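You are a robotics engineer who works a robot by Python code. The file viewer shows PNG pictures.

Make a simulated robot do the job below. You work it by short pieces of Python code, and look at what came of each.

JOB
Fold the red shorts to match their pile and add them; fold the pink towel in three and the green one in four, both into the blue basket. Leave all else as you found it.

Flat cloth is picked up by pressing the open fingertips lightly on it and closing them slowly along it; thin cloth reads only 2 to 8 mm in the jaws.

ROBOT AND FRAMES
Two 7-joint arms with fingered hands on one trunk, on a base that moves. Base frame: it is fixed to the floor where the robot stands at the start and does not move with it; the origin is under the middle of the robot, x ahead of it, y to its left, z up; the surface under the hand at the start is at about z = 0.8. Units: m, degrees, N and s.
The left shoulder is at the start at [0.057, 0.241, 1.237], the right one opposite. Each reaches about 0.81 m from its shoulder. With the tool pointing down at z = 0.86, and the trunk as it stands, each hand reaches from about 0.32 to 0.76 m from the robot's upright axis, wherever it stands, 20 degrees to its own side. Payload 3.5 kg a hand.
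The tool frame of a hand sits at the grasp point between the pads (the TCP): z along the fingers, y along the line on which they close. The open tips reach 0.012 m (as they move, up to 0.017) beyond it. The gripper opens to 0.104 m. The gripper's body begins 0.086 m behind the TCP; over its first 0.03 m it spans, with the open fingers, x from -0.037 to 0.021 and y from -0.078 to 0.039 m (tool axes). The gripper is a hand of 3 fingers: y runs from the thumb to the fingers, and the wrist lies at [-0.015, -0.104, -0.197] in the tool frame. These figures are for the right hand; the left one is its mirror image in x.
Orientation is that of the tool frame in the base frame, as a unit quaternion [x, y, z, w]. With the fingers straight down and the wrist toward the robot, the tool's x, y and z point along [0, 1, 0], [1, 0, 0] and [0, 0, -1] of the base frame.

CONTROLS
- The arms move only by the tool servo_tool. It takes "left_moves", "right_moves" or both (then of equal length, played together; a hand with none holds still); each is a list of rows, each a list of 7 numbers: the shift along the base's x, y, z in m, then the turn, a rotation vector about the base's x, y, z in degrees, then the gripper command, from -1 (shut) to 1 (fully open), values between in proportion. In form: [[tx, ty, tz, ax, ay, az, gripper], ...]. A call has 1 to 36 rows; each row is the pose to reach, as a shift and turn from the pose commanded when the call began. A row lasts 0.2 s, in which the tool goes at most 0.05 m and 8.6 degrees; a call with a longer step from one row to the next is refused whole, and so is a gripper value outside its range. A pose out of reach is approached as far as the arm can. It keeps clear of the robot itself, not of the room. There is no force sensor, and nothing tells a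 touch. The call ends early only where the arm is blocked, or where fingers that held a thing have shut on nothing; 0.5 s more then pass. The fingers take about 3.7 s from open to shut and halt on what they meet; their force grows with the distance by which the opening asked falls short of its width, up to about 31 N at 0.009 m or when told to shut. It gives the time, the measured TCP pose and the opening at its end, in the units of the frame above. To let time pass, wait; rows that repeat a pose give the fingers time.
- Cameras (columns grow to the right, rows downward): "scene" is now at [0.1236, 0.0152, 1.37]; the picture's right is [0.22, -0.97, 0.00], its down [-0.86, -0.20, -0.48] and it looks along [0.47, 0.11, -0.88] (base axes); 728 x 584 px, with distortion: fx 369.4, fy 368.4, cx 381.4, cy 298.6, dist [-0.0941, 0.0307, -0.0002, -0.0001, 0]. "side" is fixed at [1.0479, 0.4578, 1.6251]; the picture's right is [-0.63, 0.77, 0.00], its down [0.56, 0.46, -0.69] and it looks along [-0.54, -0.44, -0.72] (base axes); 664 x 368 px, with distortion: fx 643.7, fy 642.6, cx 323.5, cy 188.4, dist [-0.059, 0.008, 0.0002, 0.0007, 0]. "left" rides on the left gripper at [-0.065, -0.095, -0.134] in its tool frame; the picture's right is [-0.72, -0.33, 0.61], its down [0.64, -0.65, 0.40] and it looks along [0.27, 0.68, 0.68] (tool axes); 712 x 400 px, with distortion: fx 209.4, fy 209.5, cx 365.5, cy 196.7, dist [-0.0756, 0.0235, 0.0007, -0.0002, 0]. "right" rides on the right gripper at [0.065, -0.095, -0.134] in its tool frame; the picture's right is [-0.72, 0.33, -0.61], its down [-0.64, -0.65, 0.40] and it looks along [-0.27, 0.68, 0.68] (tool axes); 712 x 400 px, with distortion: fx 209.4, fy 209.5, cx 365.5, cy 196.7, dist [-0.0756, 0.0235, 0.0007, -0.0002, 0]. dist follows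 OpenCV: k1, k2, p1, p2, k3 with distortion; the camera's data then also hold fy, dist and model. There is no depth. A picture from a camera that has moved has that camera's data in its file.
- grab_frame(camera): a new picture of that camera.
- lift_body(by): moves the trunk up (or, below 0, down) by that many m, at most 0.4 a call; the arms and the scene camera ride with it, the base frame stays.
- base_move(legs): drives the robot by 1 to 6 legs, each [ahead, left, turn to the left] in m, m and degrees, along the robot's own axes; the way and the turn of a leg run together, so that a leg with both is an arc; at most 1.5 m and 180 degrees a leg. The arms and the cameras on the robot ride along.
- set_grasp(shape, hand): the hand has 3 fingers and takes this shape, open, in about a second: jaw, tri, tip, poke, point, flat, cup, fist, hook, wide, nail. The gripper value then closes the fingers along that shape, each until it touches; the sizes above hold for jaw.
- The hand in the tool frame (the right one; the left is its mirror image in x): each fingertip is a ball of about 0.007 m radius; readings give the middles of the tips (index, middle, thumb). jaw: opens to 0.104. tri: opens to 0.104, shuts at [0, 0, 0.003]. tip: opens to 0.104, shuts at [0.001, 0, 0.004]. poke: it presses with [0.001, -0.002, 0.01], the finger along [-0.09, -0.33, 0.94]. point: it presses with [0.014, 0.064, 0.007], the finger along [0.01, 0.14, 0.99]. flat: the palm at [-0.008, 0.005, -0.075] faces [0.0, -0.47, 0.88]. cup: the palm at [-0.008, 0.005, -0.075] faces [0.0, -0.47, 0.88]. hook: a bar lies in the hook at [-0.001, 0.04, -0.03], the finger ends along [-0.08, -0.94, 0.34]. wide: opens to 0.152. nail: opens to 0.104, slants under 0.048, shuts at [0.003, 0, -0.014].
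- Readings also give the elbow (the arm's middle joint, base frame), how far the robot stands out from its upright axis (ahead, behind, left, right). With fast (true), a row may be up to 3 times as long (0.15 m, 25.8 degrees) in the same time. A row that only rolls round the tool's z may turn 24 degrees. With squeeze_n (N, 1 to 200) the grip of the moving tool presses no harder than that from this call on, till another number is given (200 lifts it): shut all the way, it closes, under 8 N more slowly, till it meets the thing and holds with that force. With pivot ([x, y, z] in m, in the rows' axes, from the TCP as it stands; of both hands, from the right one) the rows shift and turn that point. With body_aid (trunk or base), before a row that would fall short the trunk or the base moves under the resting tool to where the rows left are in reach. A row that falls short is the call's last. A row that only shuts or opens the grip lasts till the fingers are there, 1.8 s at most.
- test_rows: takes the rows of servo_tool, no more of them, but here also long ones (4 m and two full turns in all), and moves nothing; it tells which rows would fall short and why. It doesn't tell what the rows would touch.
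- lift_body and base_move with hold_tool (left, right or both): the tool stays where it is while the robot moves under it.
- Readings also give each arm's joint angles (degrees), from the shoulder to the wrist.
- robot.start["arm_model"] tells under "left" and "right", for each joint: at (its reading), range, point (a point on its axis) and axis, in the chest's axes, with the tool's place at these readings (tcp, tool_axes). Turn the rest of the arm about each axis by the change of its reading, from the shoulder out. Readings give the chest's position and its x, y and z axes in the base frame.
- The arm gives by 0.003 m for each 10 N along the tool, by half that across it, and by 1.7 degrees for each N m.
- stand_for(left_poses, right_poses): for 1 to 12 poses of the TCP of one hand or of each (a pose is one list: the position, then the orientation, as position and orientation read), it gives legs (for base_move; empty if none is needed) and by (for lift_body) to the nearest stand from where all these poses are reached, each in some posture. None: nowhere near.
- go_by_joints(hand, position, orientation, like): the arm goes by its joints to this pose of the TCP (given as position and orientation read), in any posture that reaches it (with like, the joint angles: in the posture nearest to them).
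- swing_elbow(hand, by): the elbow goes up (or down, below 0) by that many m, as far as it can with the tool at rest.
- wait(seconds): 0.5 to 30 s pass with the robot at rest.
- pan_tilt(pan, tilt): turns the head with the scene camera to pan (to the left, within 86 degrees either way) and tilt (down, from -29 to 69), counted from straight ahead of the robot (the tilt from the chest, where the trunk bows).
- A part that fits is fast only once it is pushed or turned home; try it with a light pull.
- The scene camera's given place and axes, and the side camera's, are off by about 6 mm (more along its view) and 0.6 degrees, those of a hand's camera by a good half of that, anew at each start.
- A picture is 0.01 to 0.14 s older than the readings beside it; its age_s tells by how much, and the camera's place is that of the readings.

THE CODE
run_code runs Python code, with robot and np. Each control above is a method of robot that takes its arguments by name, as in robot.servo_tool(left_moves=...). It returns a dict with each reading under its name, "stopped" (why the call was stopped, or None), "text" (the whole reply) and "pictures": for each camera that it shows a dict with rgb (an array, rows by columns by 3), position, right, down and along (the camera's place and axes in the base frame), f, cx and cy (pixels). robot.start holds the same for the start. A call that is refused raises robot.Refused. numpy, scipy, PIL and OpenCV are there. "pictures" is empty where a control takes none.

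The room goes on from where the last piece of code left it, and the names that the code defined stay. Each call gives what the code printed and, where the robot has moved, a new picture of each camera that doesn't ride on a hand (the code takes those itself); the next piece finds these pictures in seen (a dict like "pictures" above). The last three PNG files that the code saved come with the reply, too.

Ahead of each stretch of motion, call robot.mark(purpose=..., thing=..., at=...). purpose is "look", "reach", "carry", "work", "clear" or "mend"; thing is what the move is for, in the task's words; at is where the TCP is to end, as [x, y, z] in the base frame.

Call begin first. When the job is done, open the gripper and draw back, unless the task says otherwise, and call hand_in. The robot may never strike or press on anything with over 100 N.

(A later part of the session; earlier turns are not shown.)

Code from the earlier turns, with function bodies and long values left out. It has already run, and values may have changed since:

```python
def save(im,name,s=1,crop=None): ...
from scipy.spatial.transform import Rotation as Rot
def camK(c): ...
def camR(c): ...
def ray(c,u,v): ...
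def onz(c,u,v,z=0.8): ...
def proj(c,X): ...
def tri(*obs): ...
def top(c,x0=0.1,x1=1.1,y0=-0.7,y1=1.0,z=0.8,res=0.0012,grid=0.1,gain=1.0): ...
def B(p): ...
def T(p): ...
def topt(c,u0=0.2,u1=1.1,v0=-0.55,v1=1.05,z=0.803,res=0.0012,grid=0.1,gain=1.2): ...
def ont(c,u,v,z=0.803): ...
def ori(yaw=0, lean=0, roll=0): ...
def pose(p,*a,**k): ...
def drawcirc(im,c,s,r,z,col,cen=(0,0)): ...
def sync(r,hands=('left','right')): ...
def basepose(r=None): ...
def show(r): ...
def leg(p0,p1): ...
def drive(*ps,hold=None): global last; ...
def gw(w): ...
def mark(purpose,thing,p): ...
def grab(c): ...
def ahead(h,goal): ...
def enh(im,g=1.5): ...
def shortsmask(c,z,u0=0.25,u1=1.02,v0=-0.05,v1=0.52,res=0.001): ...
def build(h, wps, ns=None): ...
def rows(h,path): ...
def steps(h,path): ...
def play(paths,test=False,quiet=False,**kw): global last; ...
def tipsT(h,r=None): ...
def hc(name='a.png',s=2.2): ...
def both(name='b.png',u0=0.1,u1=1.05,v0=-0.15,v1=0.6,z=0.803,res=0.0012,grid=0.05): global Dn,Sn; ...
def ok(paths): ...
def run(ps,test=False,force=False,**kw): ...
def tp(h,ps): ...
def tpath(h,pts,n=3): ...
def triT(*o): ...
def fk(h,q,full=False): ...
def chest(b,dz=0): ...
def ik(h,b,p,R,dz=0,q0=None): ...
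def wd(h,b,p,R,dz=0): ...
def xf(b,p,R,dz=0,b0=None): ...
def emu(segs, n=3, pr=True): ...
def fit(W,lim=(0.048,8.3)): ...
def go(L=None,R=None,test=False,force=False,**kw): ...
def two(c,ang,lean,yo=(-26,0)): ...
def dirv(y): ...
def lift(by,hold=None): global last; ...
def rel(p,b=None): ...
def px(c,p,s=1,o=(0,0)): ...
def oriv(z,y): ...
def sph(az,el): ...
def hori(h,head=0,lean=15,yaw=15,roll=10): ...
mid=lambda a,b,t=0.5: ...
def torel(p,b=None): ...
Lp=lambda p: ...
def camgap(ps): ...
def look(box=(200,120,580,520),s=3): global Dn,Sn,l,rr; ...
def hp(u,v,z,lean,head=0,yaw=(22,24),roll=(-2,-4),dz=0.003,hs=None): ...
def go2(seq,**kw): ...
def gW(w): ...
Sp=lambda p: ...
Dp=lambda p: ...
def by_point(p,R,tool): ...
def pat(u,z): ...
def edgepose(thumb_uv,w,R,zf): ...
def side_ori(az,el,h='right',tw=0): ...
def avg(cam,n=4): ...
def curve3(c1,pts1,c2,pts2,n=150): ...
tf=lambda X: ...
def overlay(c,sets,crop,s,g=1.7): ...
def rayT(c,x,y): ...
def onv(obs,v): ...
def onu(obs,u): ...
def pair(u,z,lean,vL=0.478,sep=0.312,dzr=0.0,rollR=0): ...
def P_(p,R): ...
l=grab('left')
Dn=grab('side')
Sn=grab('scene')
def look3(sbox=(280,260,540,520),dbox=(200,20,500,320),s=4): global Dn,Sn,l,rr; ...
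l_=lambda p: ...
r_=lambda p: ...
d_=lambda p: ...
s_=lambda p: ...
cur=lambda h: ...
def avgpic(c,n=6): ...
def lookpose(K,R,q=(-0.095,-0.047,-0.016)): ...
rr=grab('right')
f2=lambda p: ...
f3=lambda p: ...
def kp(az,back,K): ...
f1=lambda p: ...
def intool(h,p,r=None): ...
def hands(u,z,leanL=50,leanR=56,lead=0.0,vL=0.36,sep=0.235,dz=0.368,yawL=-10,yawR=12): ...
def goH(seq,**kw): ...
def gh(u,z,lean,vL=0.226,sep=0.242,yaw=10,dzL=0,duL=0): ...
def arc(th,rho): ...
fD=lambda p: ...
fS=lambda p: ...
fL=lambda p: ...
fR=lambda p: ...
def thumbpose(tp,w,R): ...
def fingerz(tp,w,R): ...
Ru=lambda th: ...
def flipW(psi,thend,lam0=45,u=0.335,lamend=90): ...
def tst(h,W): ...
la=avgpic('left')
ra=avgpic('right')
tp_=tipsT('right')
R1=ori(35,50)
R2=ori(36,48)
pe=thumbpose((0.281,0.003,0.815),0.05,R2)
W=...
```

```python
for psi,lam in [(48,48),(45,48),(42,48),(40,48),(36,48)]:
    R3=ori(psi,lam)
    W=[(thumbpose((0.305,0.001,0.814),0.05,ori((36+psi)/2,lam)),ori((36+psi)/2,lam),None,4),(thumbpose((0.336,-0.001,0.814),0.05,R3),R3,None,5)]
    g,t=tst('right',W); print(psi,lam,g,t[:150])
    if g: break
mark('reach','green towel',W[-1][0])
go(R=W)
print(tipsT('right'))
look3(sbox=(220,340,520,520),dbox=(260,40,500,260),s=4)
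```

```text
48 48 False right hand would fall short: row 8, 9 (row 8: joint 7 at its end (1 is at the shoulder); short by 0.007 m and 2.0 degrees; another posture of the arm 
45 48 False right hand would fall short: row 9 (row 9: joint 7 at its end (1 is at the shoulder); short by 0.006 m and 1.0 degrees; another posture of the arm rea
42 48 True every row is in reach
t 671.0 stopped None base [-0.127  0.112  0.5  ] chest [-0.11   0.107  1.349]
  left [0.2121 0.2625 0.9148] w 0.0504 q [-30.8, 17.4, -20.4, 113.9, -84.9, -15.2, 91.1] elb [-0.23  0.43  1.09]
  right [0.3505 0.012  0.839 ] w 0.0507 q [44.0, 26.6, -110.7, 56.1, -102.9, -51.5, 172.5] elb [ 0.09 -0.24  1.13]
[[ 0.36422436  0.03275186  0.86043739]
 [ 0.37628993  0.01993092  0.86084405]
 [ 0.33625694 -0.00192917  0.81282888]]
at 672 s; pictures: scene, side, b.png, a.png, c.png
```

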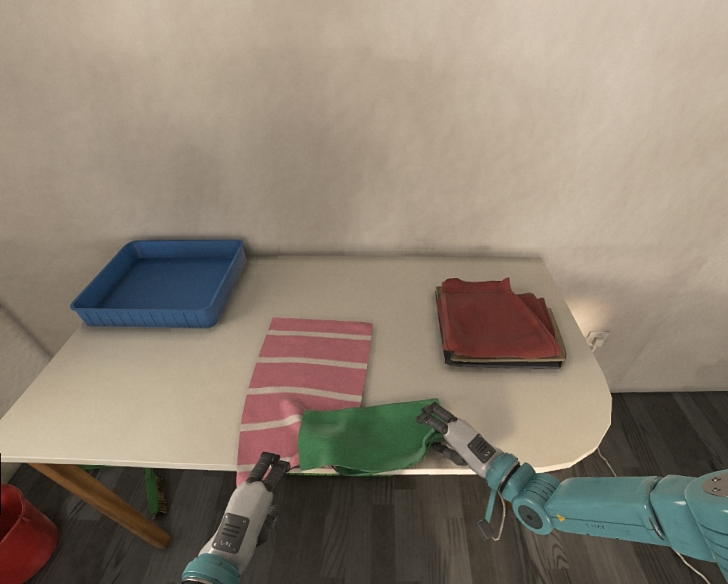

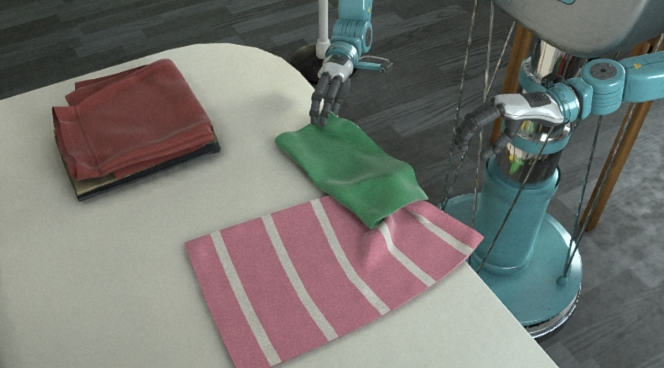

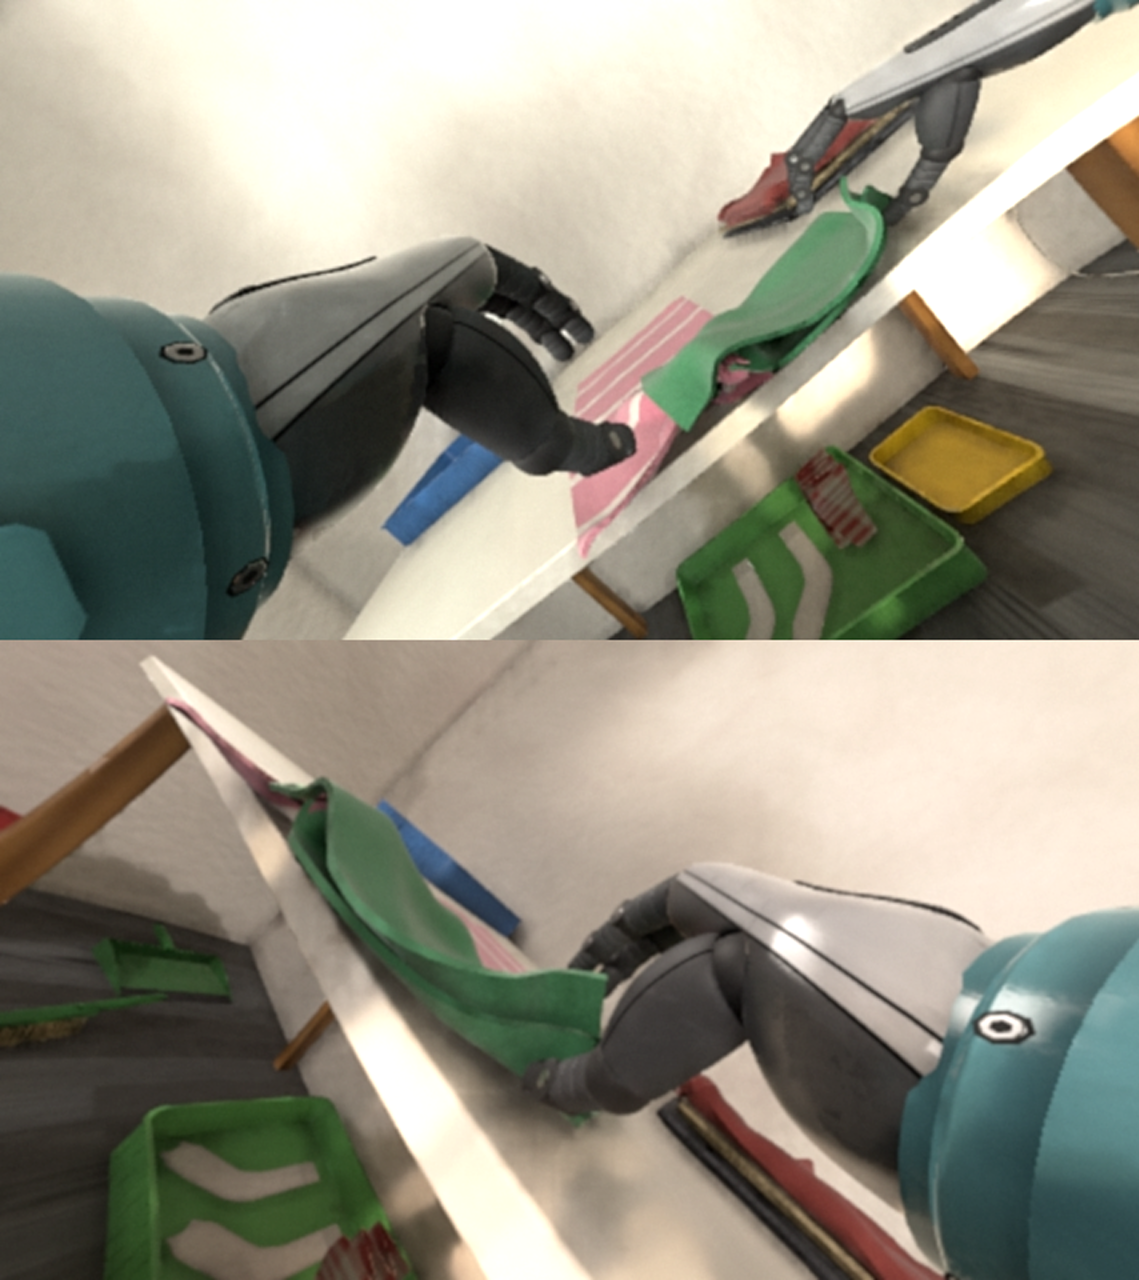

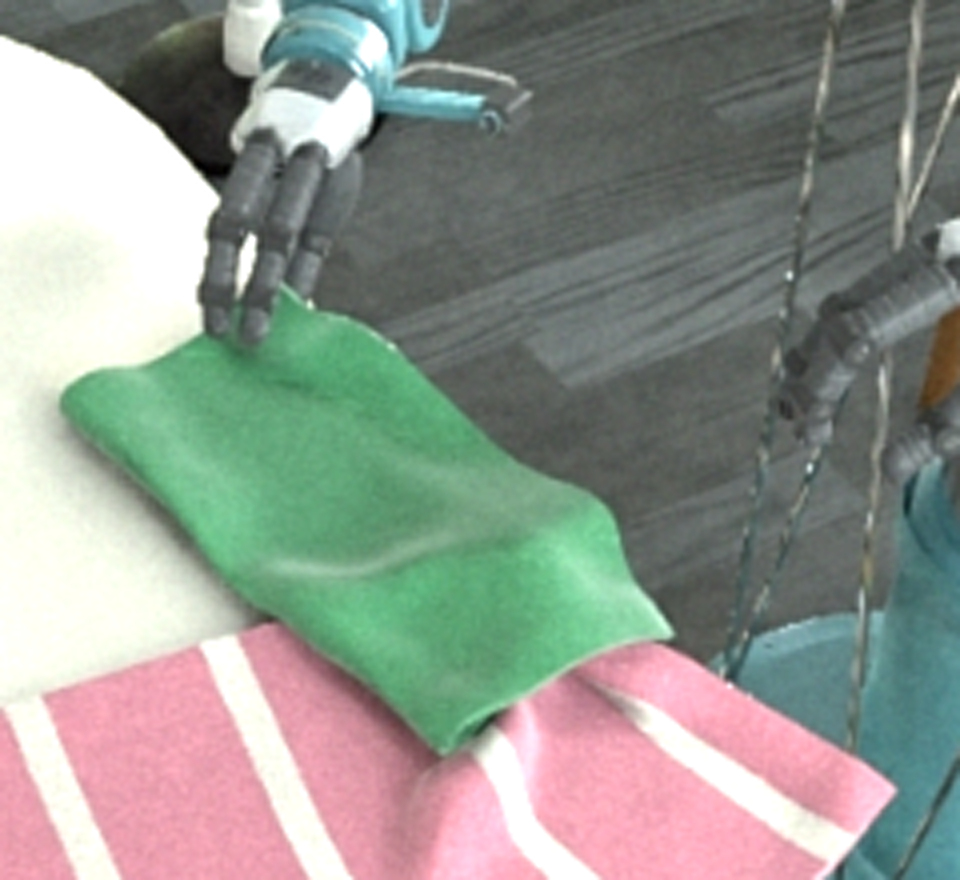

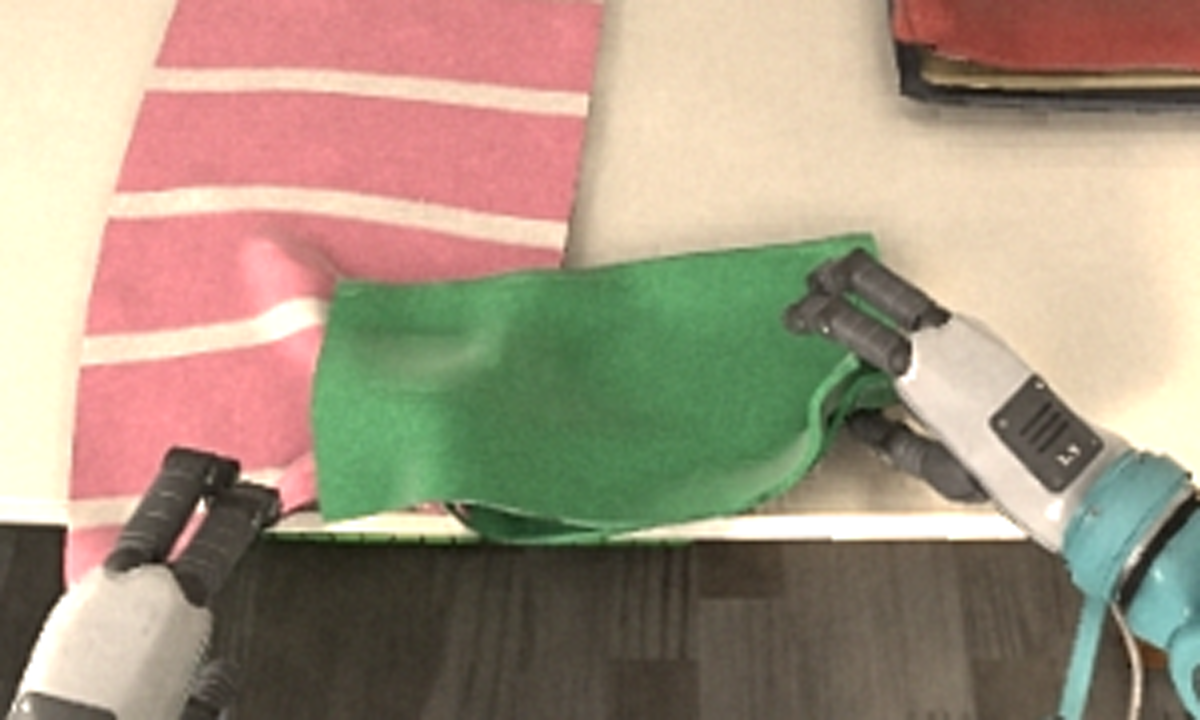

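```python
la=avgpic('left'); ra=avgpic('right'); sa=avgpic('scene'); da=avgpic('side')
tp_=tipsT('right')
save(overlay(la,[(tp_,(255,0,0))],(470,80,610,190),8,1.3),'a.png')
save(overlay(ra,[(tp_,(255,0,0))],(240,170,430,320),6,1.3),'b.png')
save(overlay(sa,[(tp_,(255,0,0))],(380,385,490,480),10,1.6),'c.png')
print('G3',triT(px(l,(843,178),1.6),px(rr,(604,334),1.6),px(Dn,(286,288),4,(260,40))))
print('foldR',triT(px(Sn,(873,234),4,(220,340)),px(Dn,(60,402),4,(260,40))))
```

```text
G3 (array([0.3385, 0.0097, 0.8668]), array([0.0042, 0.003 , 0.0028]))
foldR (array([ 0.4426, -0.0179,  0.8126]), array([0.0043, 0.0043]))
at 672 s; pictures: a.png, b.png, c.png
```

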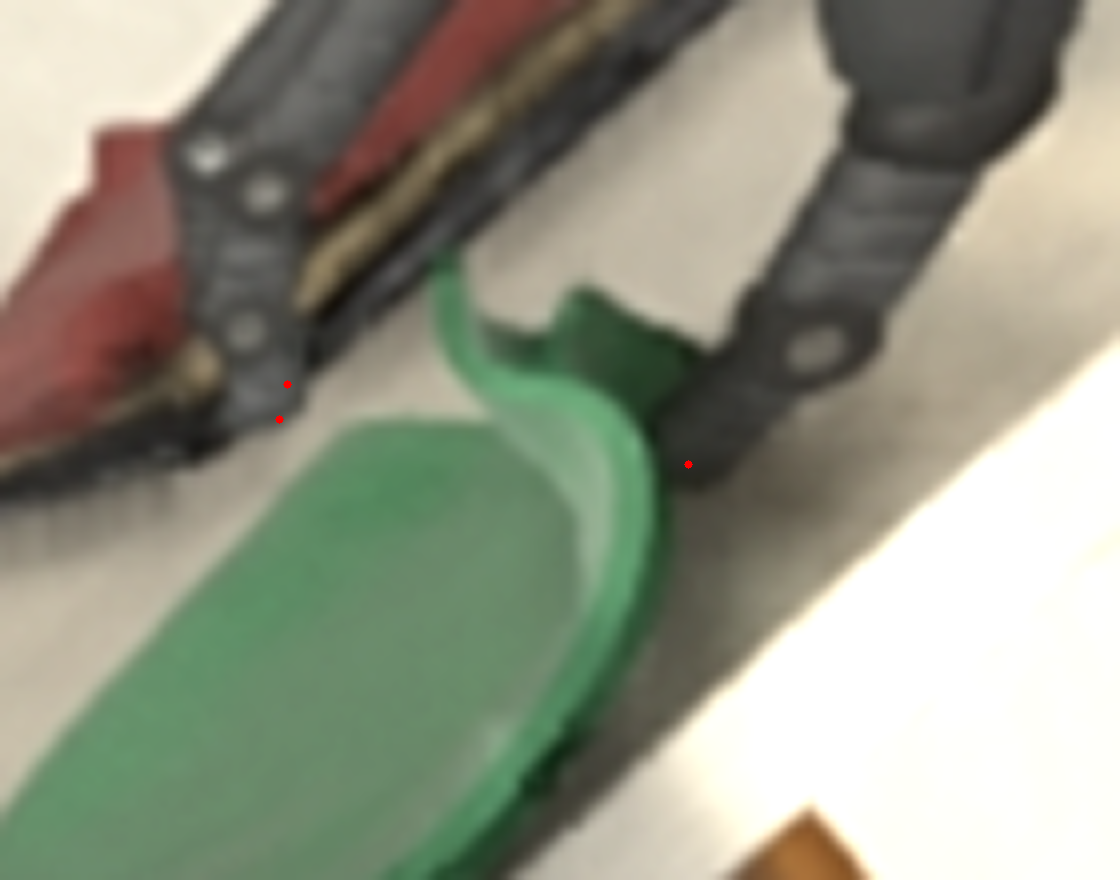

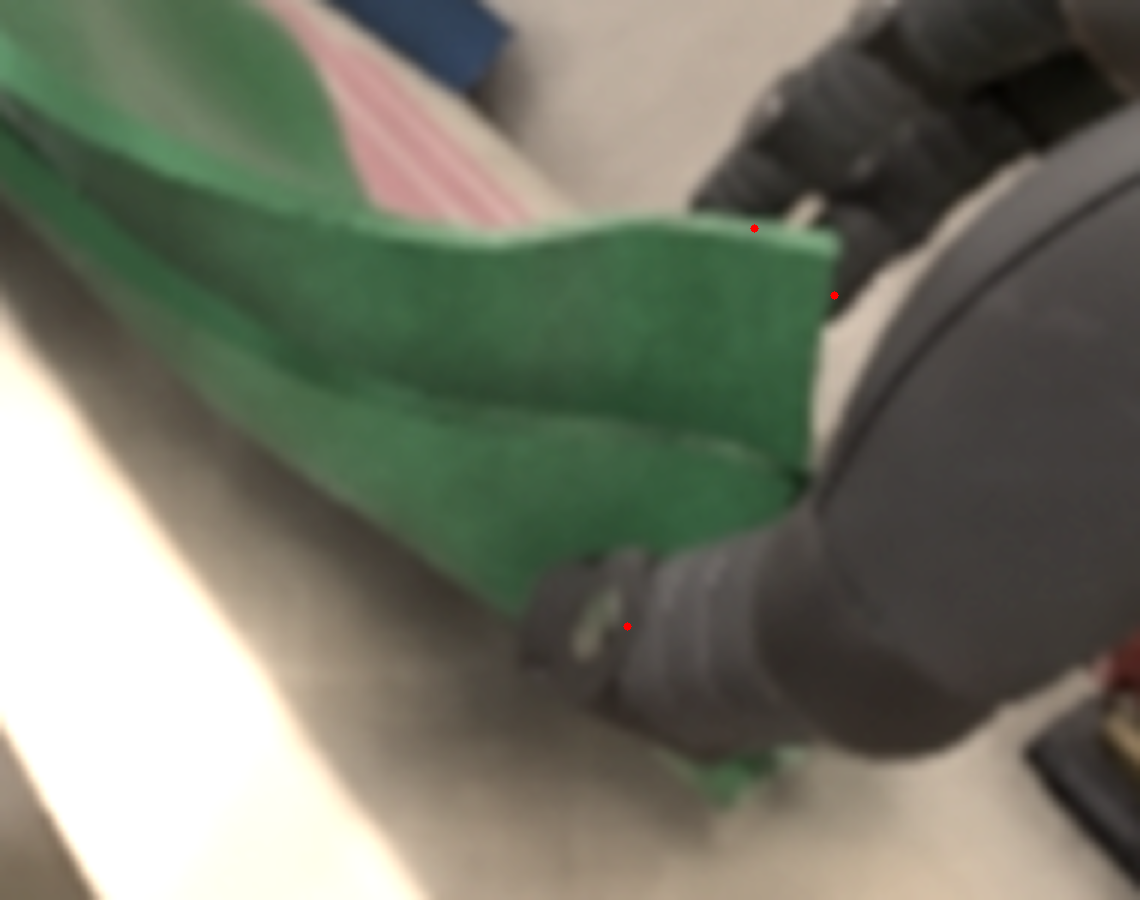

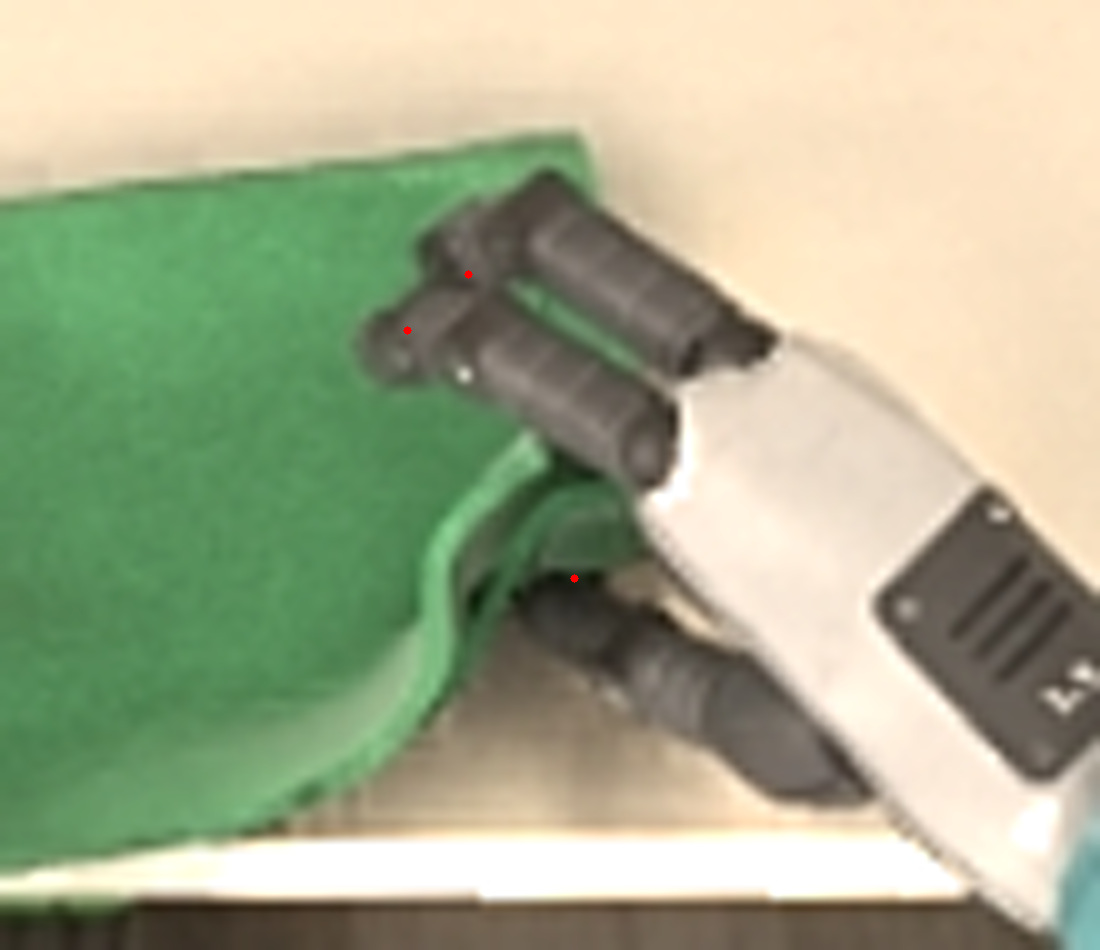

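```python
R3=ori(42,48); R4=ori(40,46)
pe=thumbpose((0.340,0.001,0.816),0.004,R4)
mark('reach','green towel',pe)
go(R=[(pe,R4,gw(0.004),10),(None,None,-1,2)])
print(tipsT('right'))
Rz=lambda a: Rot.from_euler('z',a,degrees=True)
def fo(th,lam,yw,psi=42): return Rz(yw)*Ru(th)*ori(psi,lam)
WR=[((0.338,0.028,0.872),fo(25,58,0),None,4),((0.332,0.075,0.912),fo(55,76,4),None,4),((0.324,0.135,0.926),fo(80,88,10),None,4)]
WL=[((0.205,0.30,0.915),ori(-12,38),None,4),((0.195,0.37,0.91),ori(-14,34),None,4),((0.19,0.42,0.90),ori(-15,32),None,4)]
go(L=WL,R=WR,test=True)
WR2=[((0.312,0.19,0.908),fo(98,90,12),None,3),((0.303,0.232,0.878),fo(112,90,10),None,3)]
print(ok({'right':build('right',WR+WR2),'left':build('left',WL+[(None,None,None,3)]*2)}))
look3(sbox=(220,340,520,520),dbox=(260,40,500,260),s=4)
```

```text
t 675.0 stopped None base [-0.127  0.112  0.5  ] chest [-0.11   0.107  1.349]
  left [0.2122 0.2626 0.9149] w 0.0504 q [-30.9, 17.4, -20.4, 114.0, -84.8, -15.2, 91.0] elb [-0.23  0.43  1.09]
  right [0.3438 0.0042 0.8242] w 0.0 q [42.1, 26.6, -109.7, 55.5, -101.3, -50.8, 171.0] elb [ 0.08 -0.24  1.12]
[[3.43996439e-01 1.22121102e-02 8.24547008e-01]
 [3.55802449e-01 1.74916239e-03 8.25291887e-01]
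 [3.39920194e-01 3.85242334e-04 8.12491743e-01]]
{'left': (np.float64(0.0196), np.float64(1.12)), 'right': (np.float64(0.0165), np.float64(6.03))} every row is in reach
(True, 'every row is in reach')
at 675 s; pictures: scene, side, b.png, a.png, c.png
```

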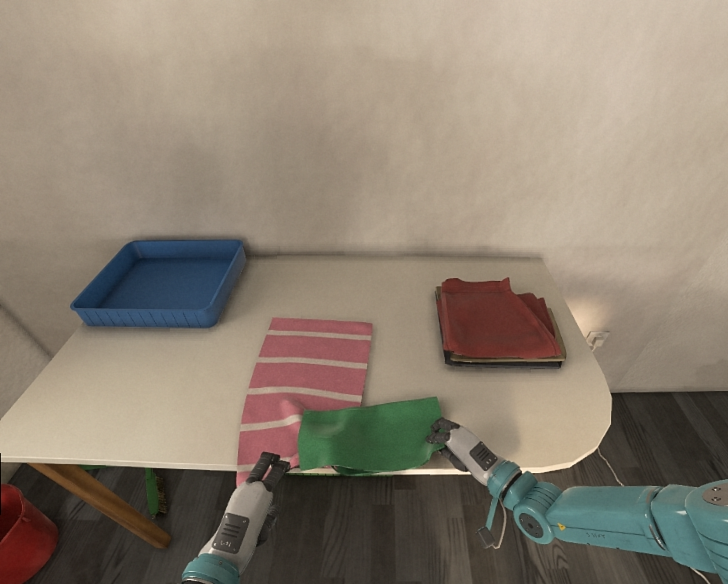

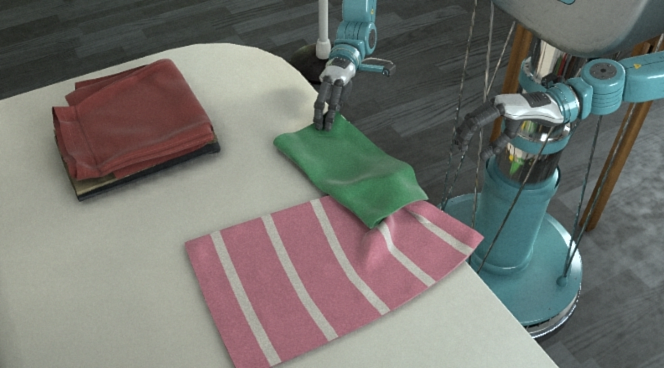

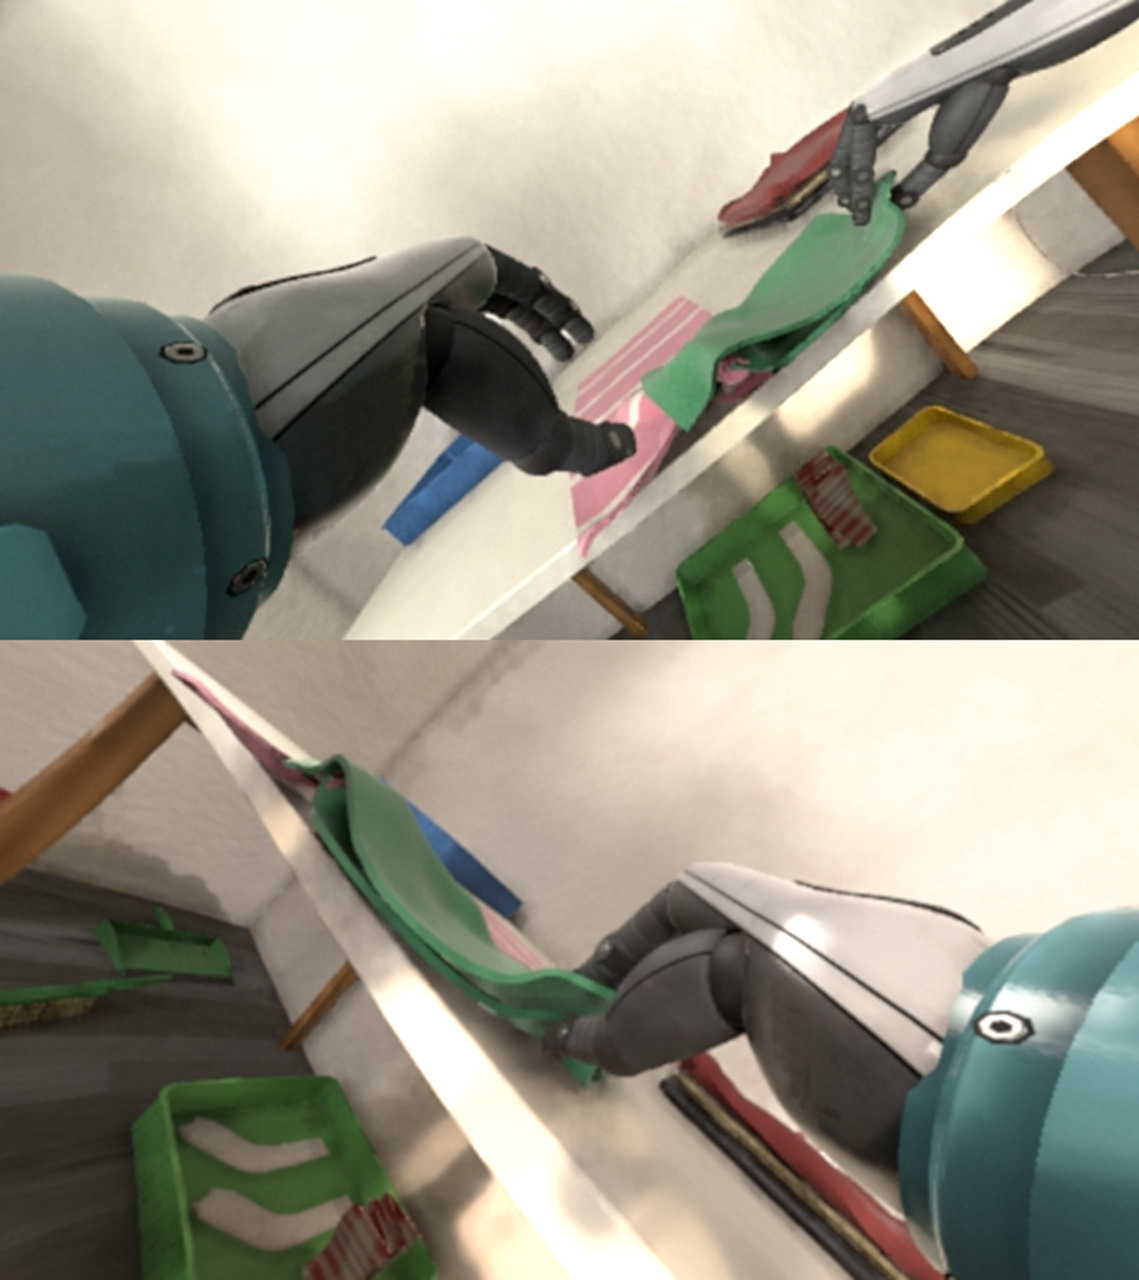

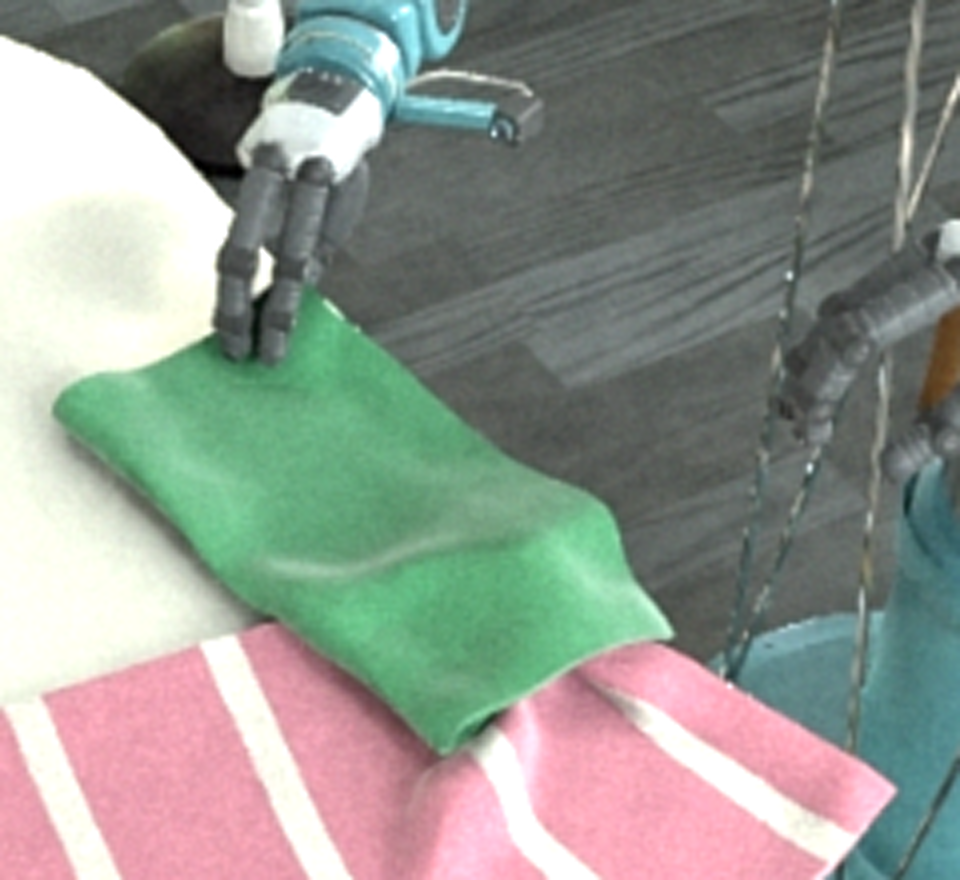

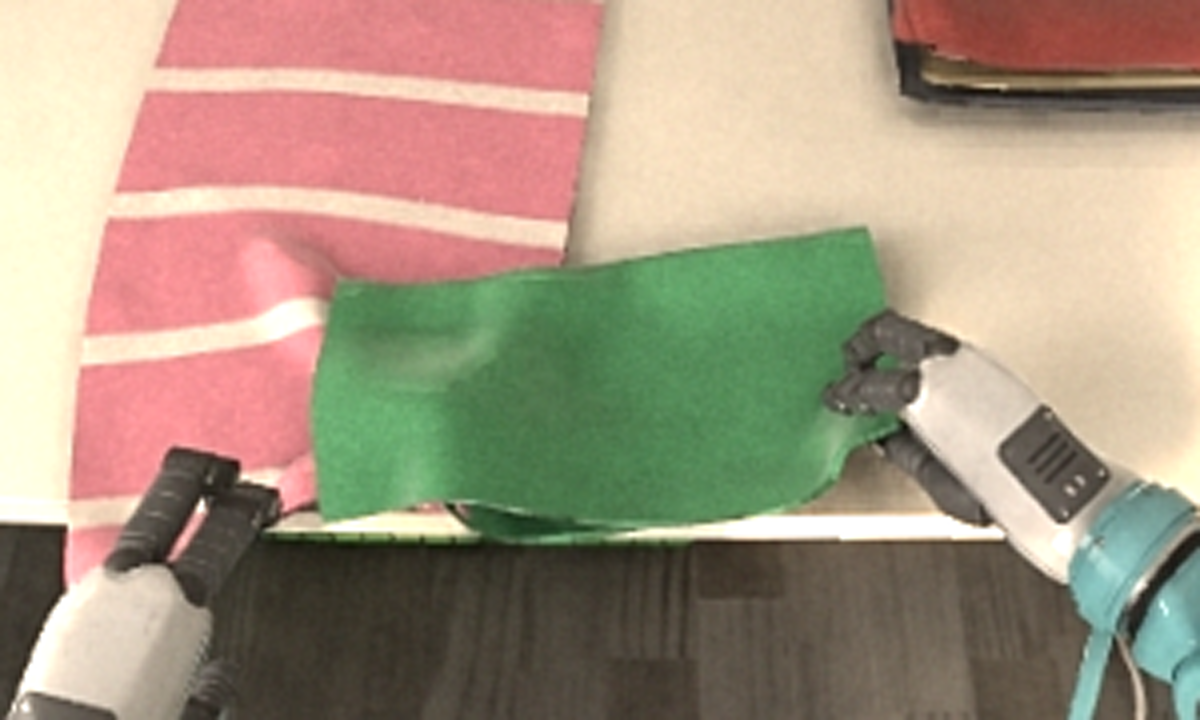

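```python
mark('work','green towel',(0.303,0.232,0.878))
go(L=WL,R=WR)
look3(sbox=(220,320,520,520),dbox=(260,60,500,280),s=4)
```

```text
t 678.7 stopped None base [-0.127  0.112  0.5  ] chest [-0.11   0.107  1.349]
  left [0.1898 0.42   0.8988] w 0.0504 q [-39.1, 26.2, 7.5, 111.0, -74.3, 11.4, 96.0] elb [-0.25  0.48  1.13]
  right [0.3239 0.1353 0.9262] w 0.0 q [69.2, 23.1, -120.2, 94.1, -40.6, -26.5, 61.6] elb [ 0.17 -0.23  1.22]
at 679 s; pictures: scene, side, b.png, a.png, c.png
```

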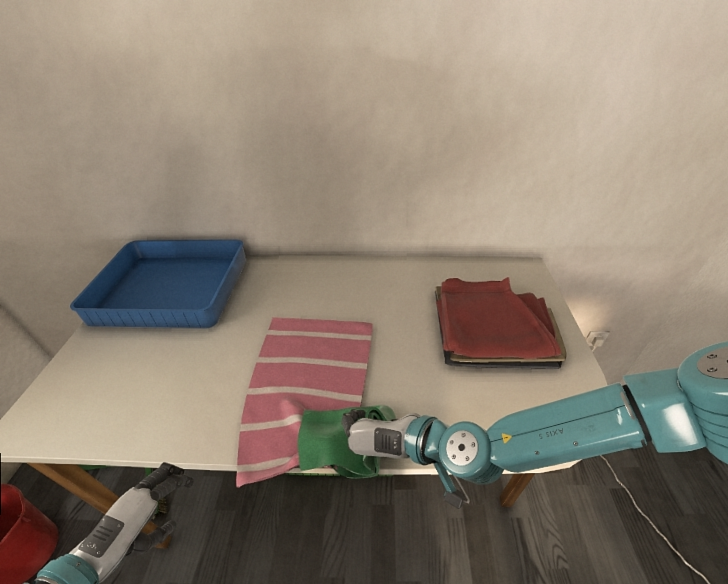

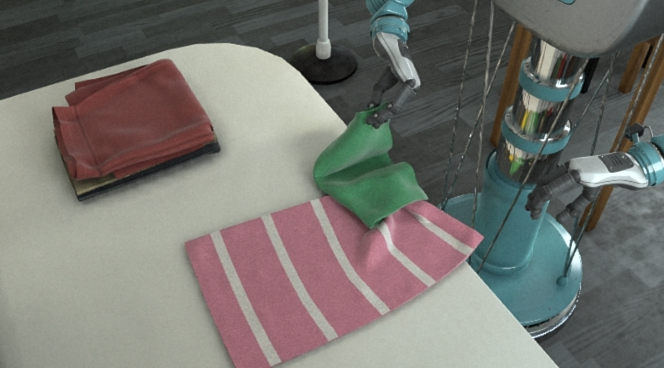

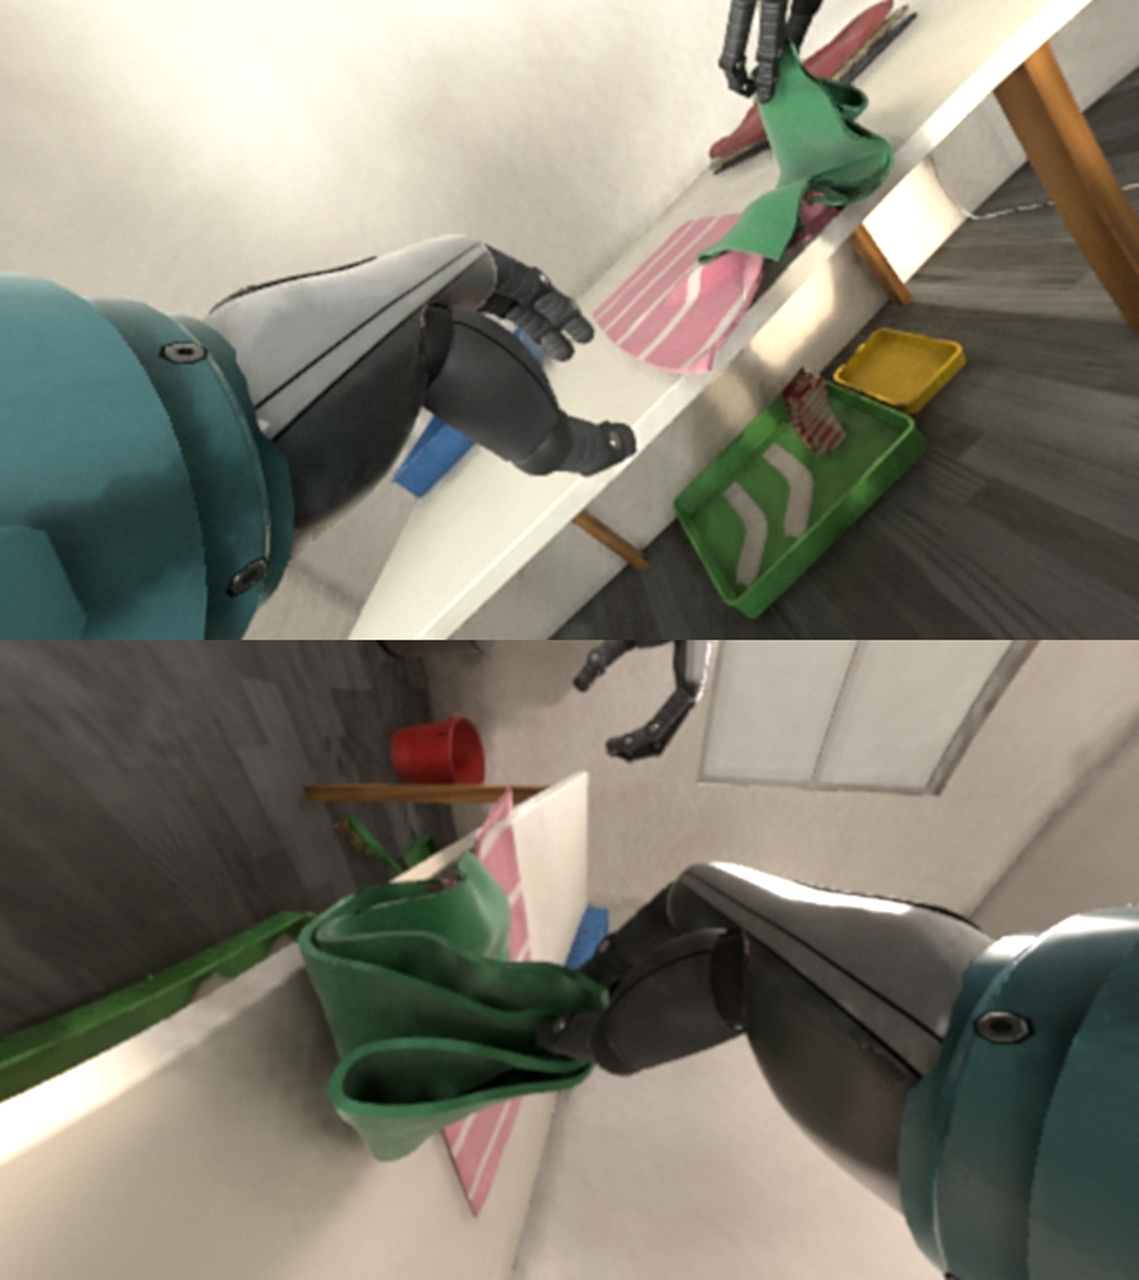

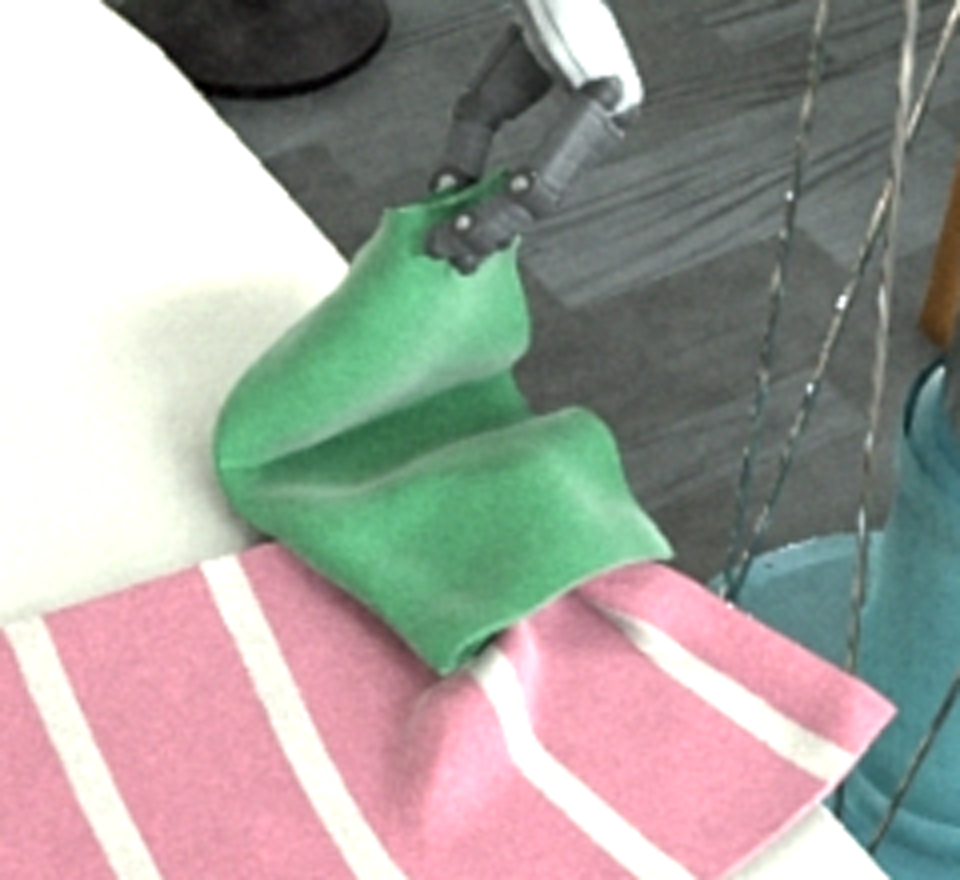

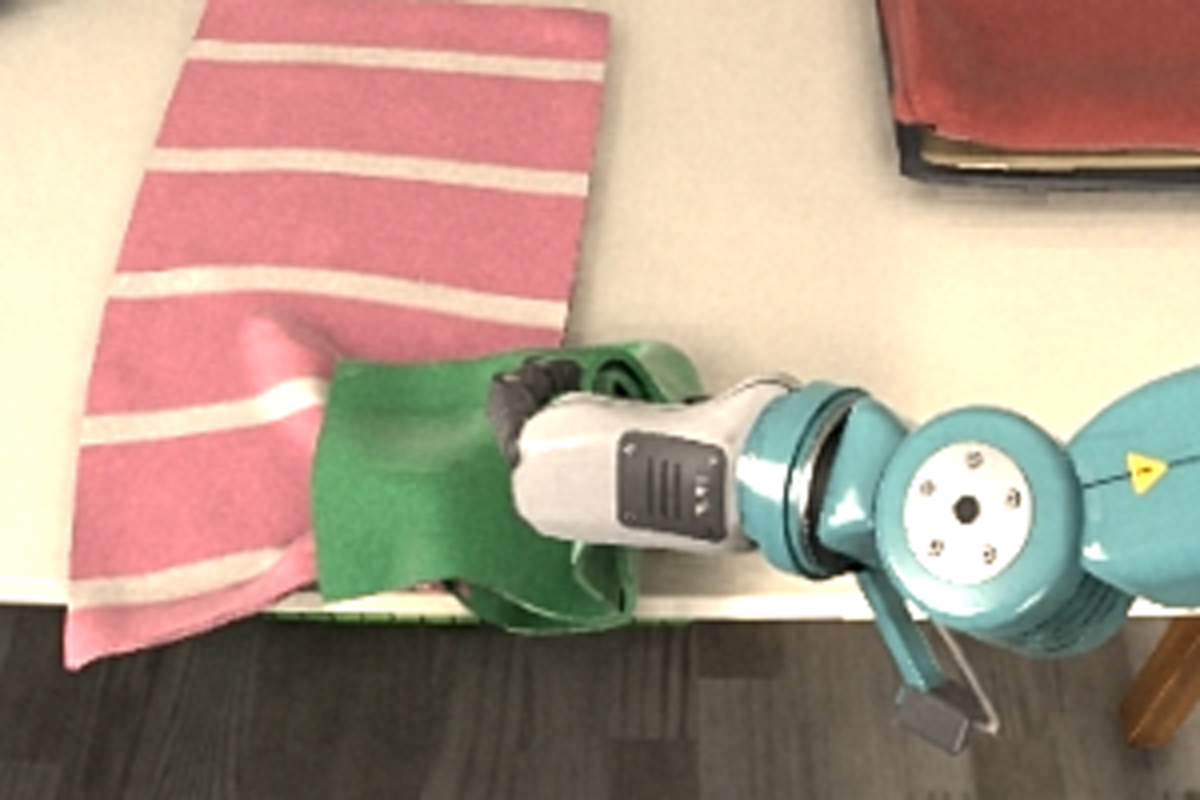

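```python
WR2=[((0.335,0.19,0.918),fo(98,90,28),None,4),((0.306,0.238,0.877),fo(114,90,18),None,4)]
go(R=WR2,test=True)
go(R=WR2)
look3(sbox=(220,320,520,520),dbox=(260,60,500,280),s=4)
```

```text
{'right': (np.float64(0.0213), np.float64(6.4))} every row is in reach
t 680.8 stopped None base [-0.127  0.112  0.5  ] chest [-0.109  0.107  1.349]
  left [0.19  0.42  0.899] w 0.0504 q [-39.1, 26.2, 7.5, 111.0, -74.3, 11.4, 96.1] elb [-0.25  0.48  1.13]
  right [0.3062 0.2376 0.8773] w 0.0 q [80.9, -20.2, -145.8, 72.7, 15.3, -31.6, 31.5] elb [ 0.18 -0.01  1.27]
at 682 s; pictures: scene, side, b.png, a.png, c.png
```

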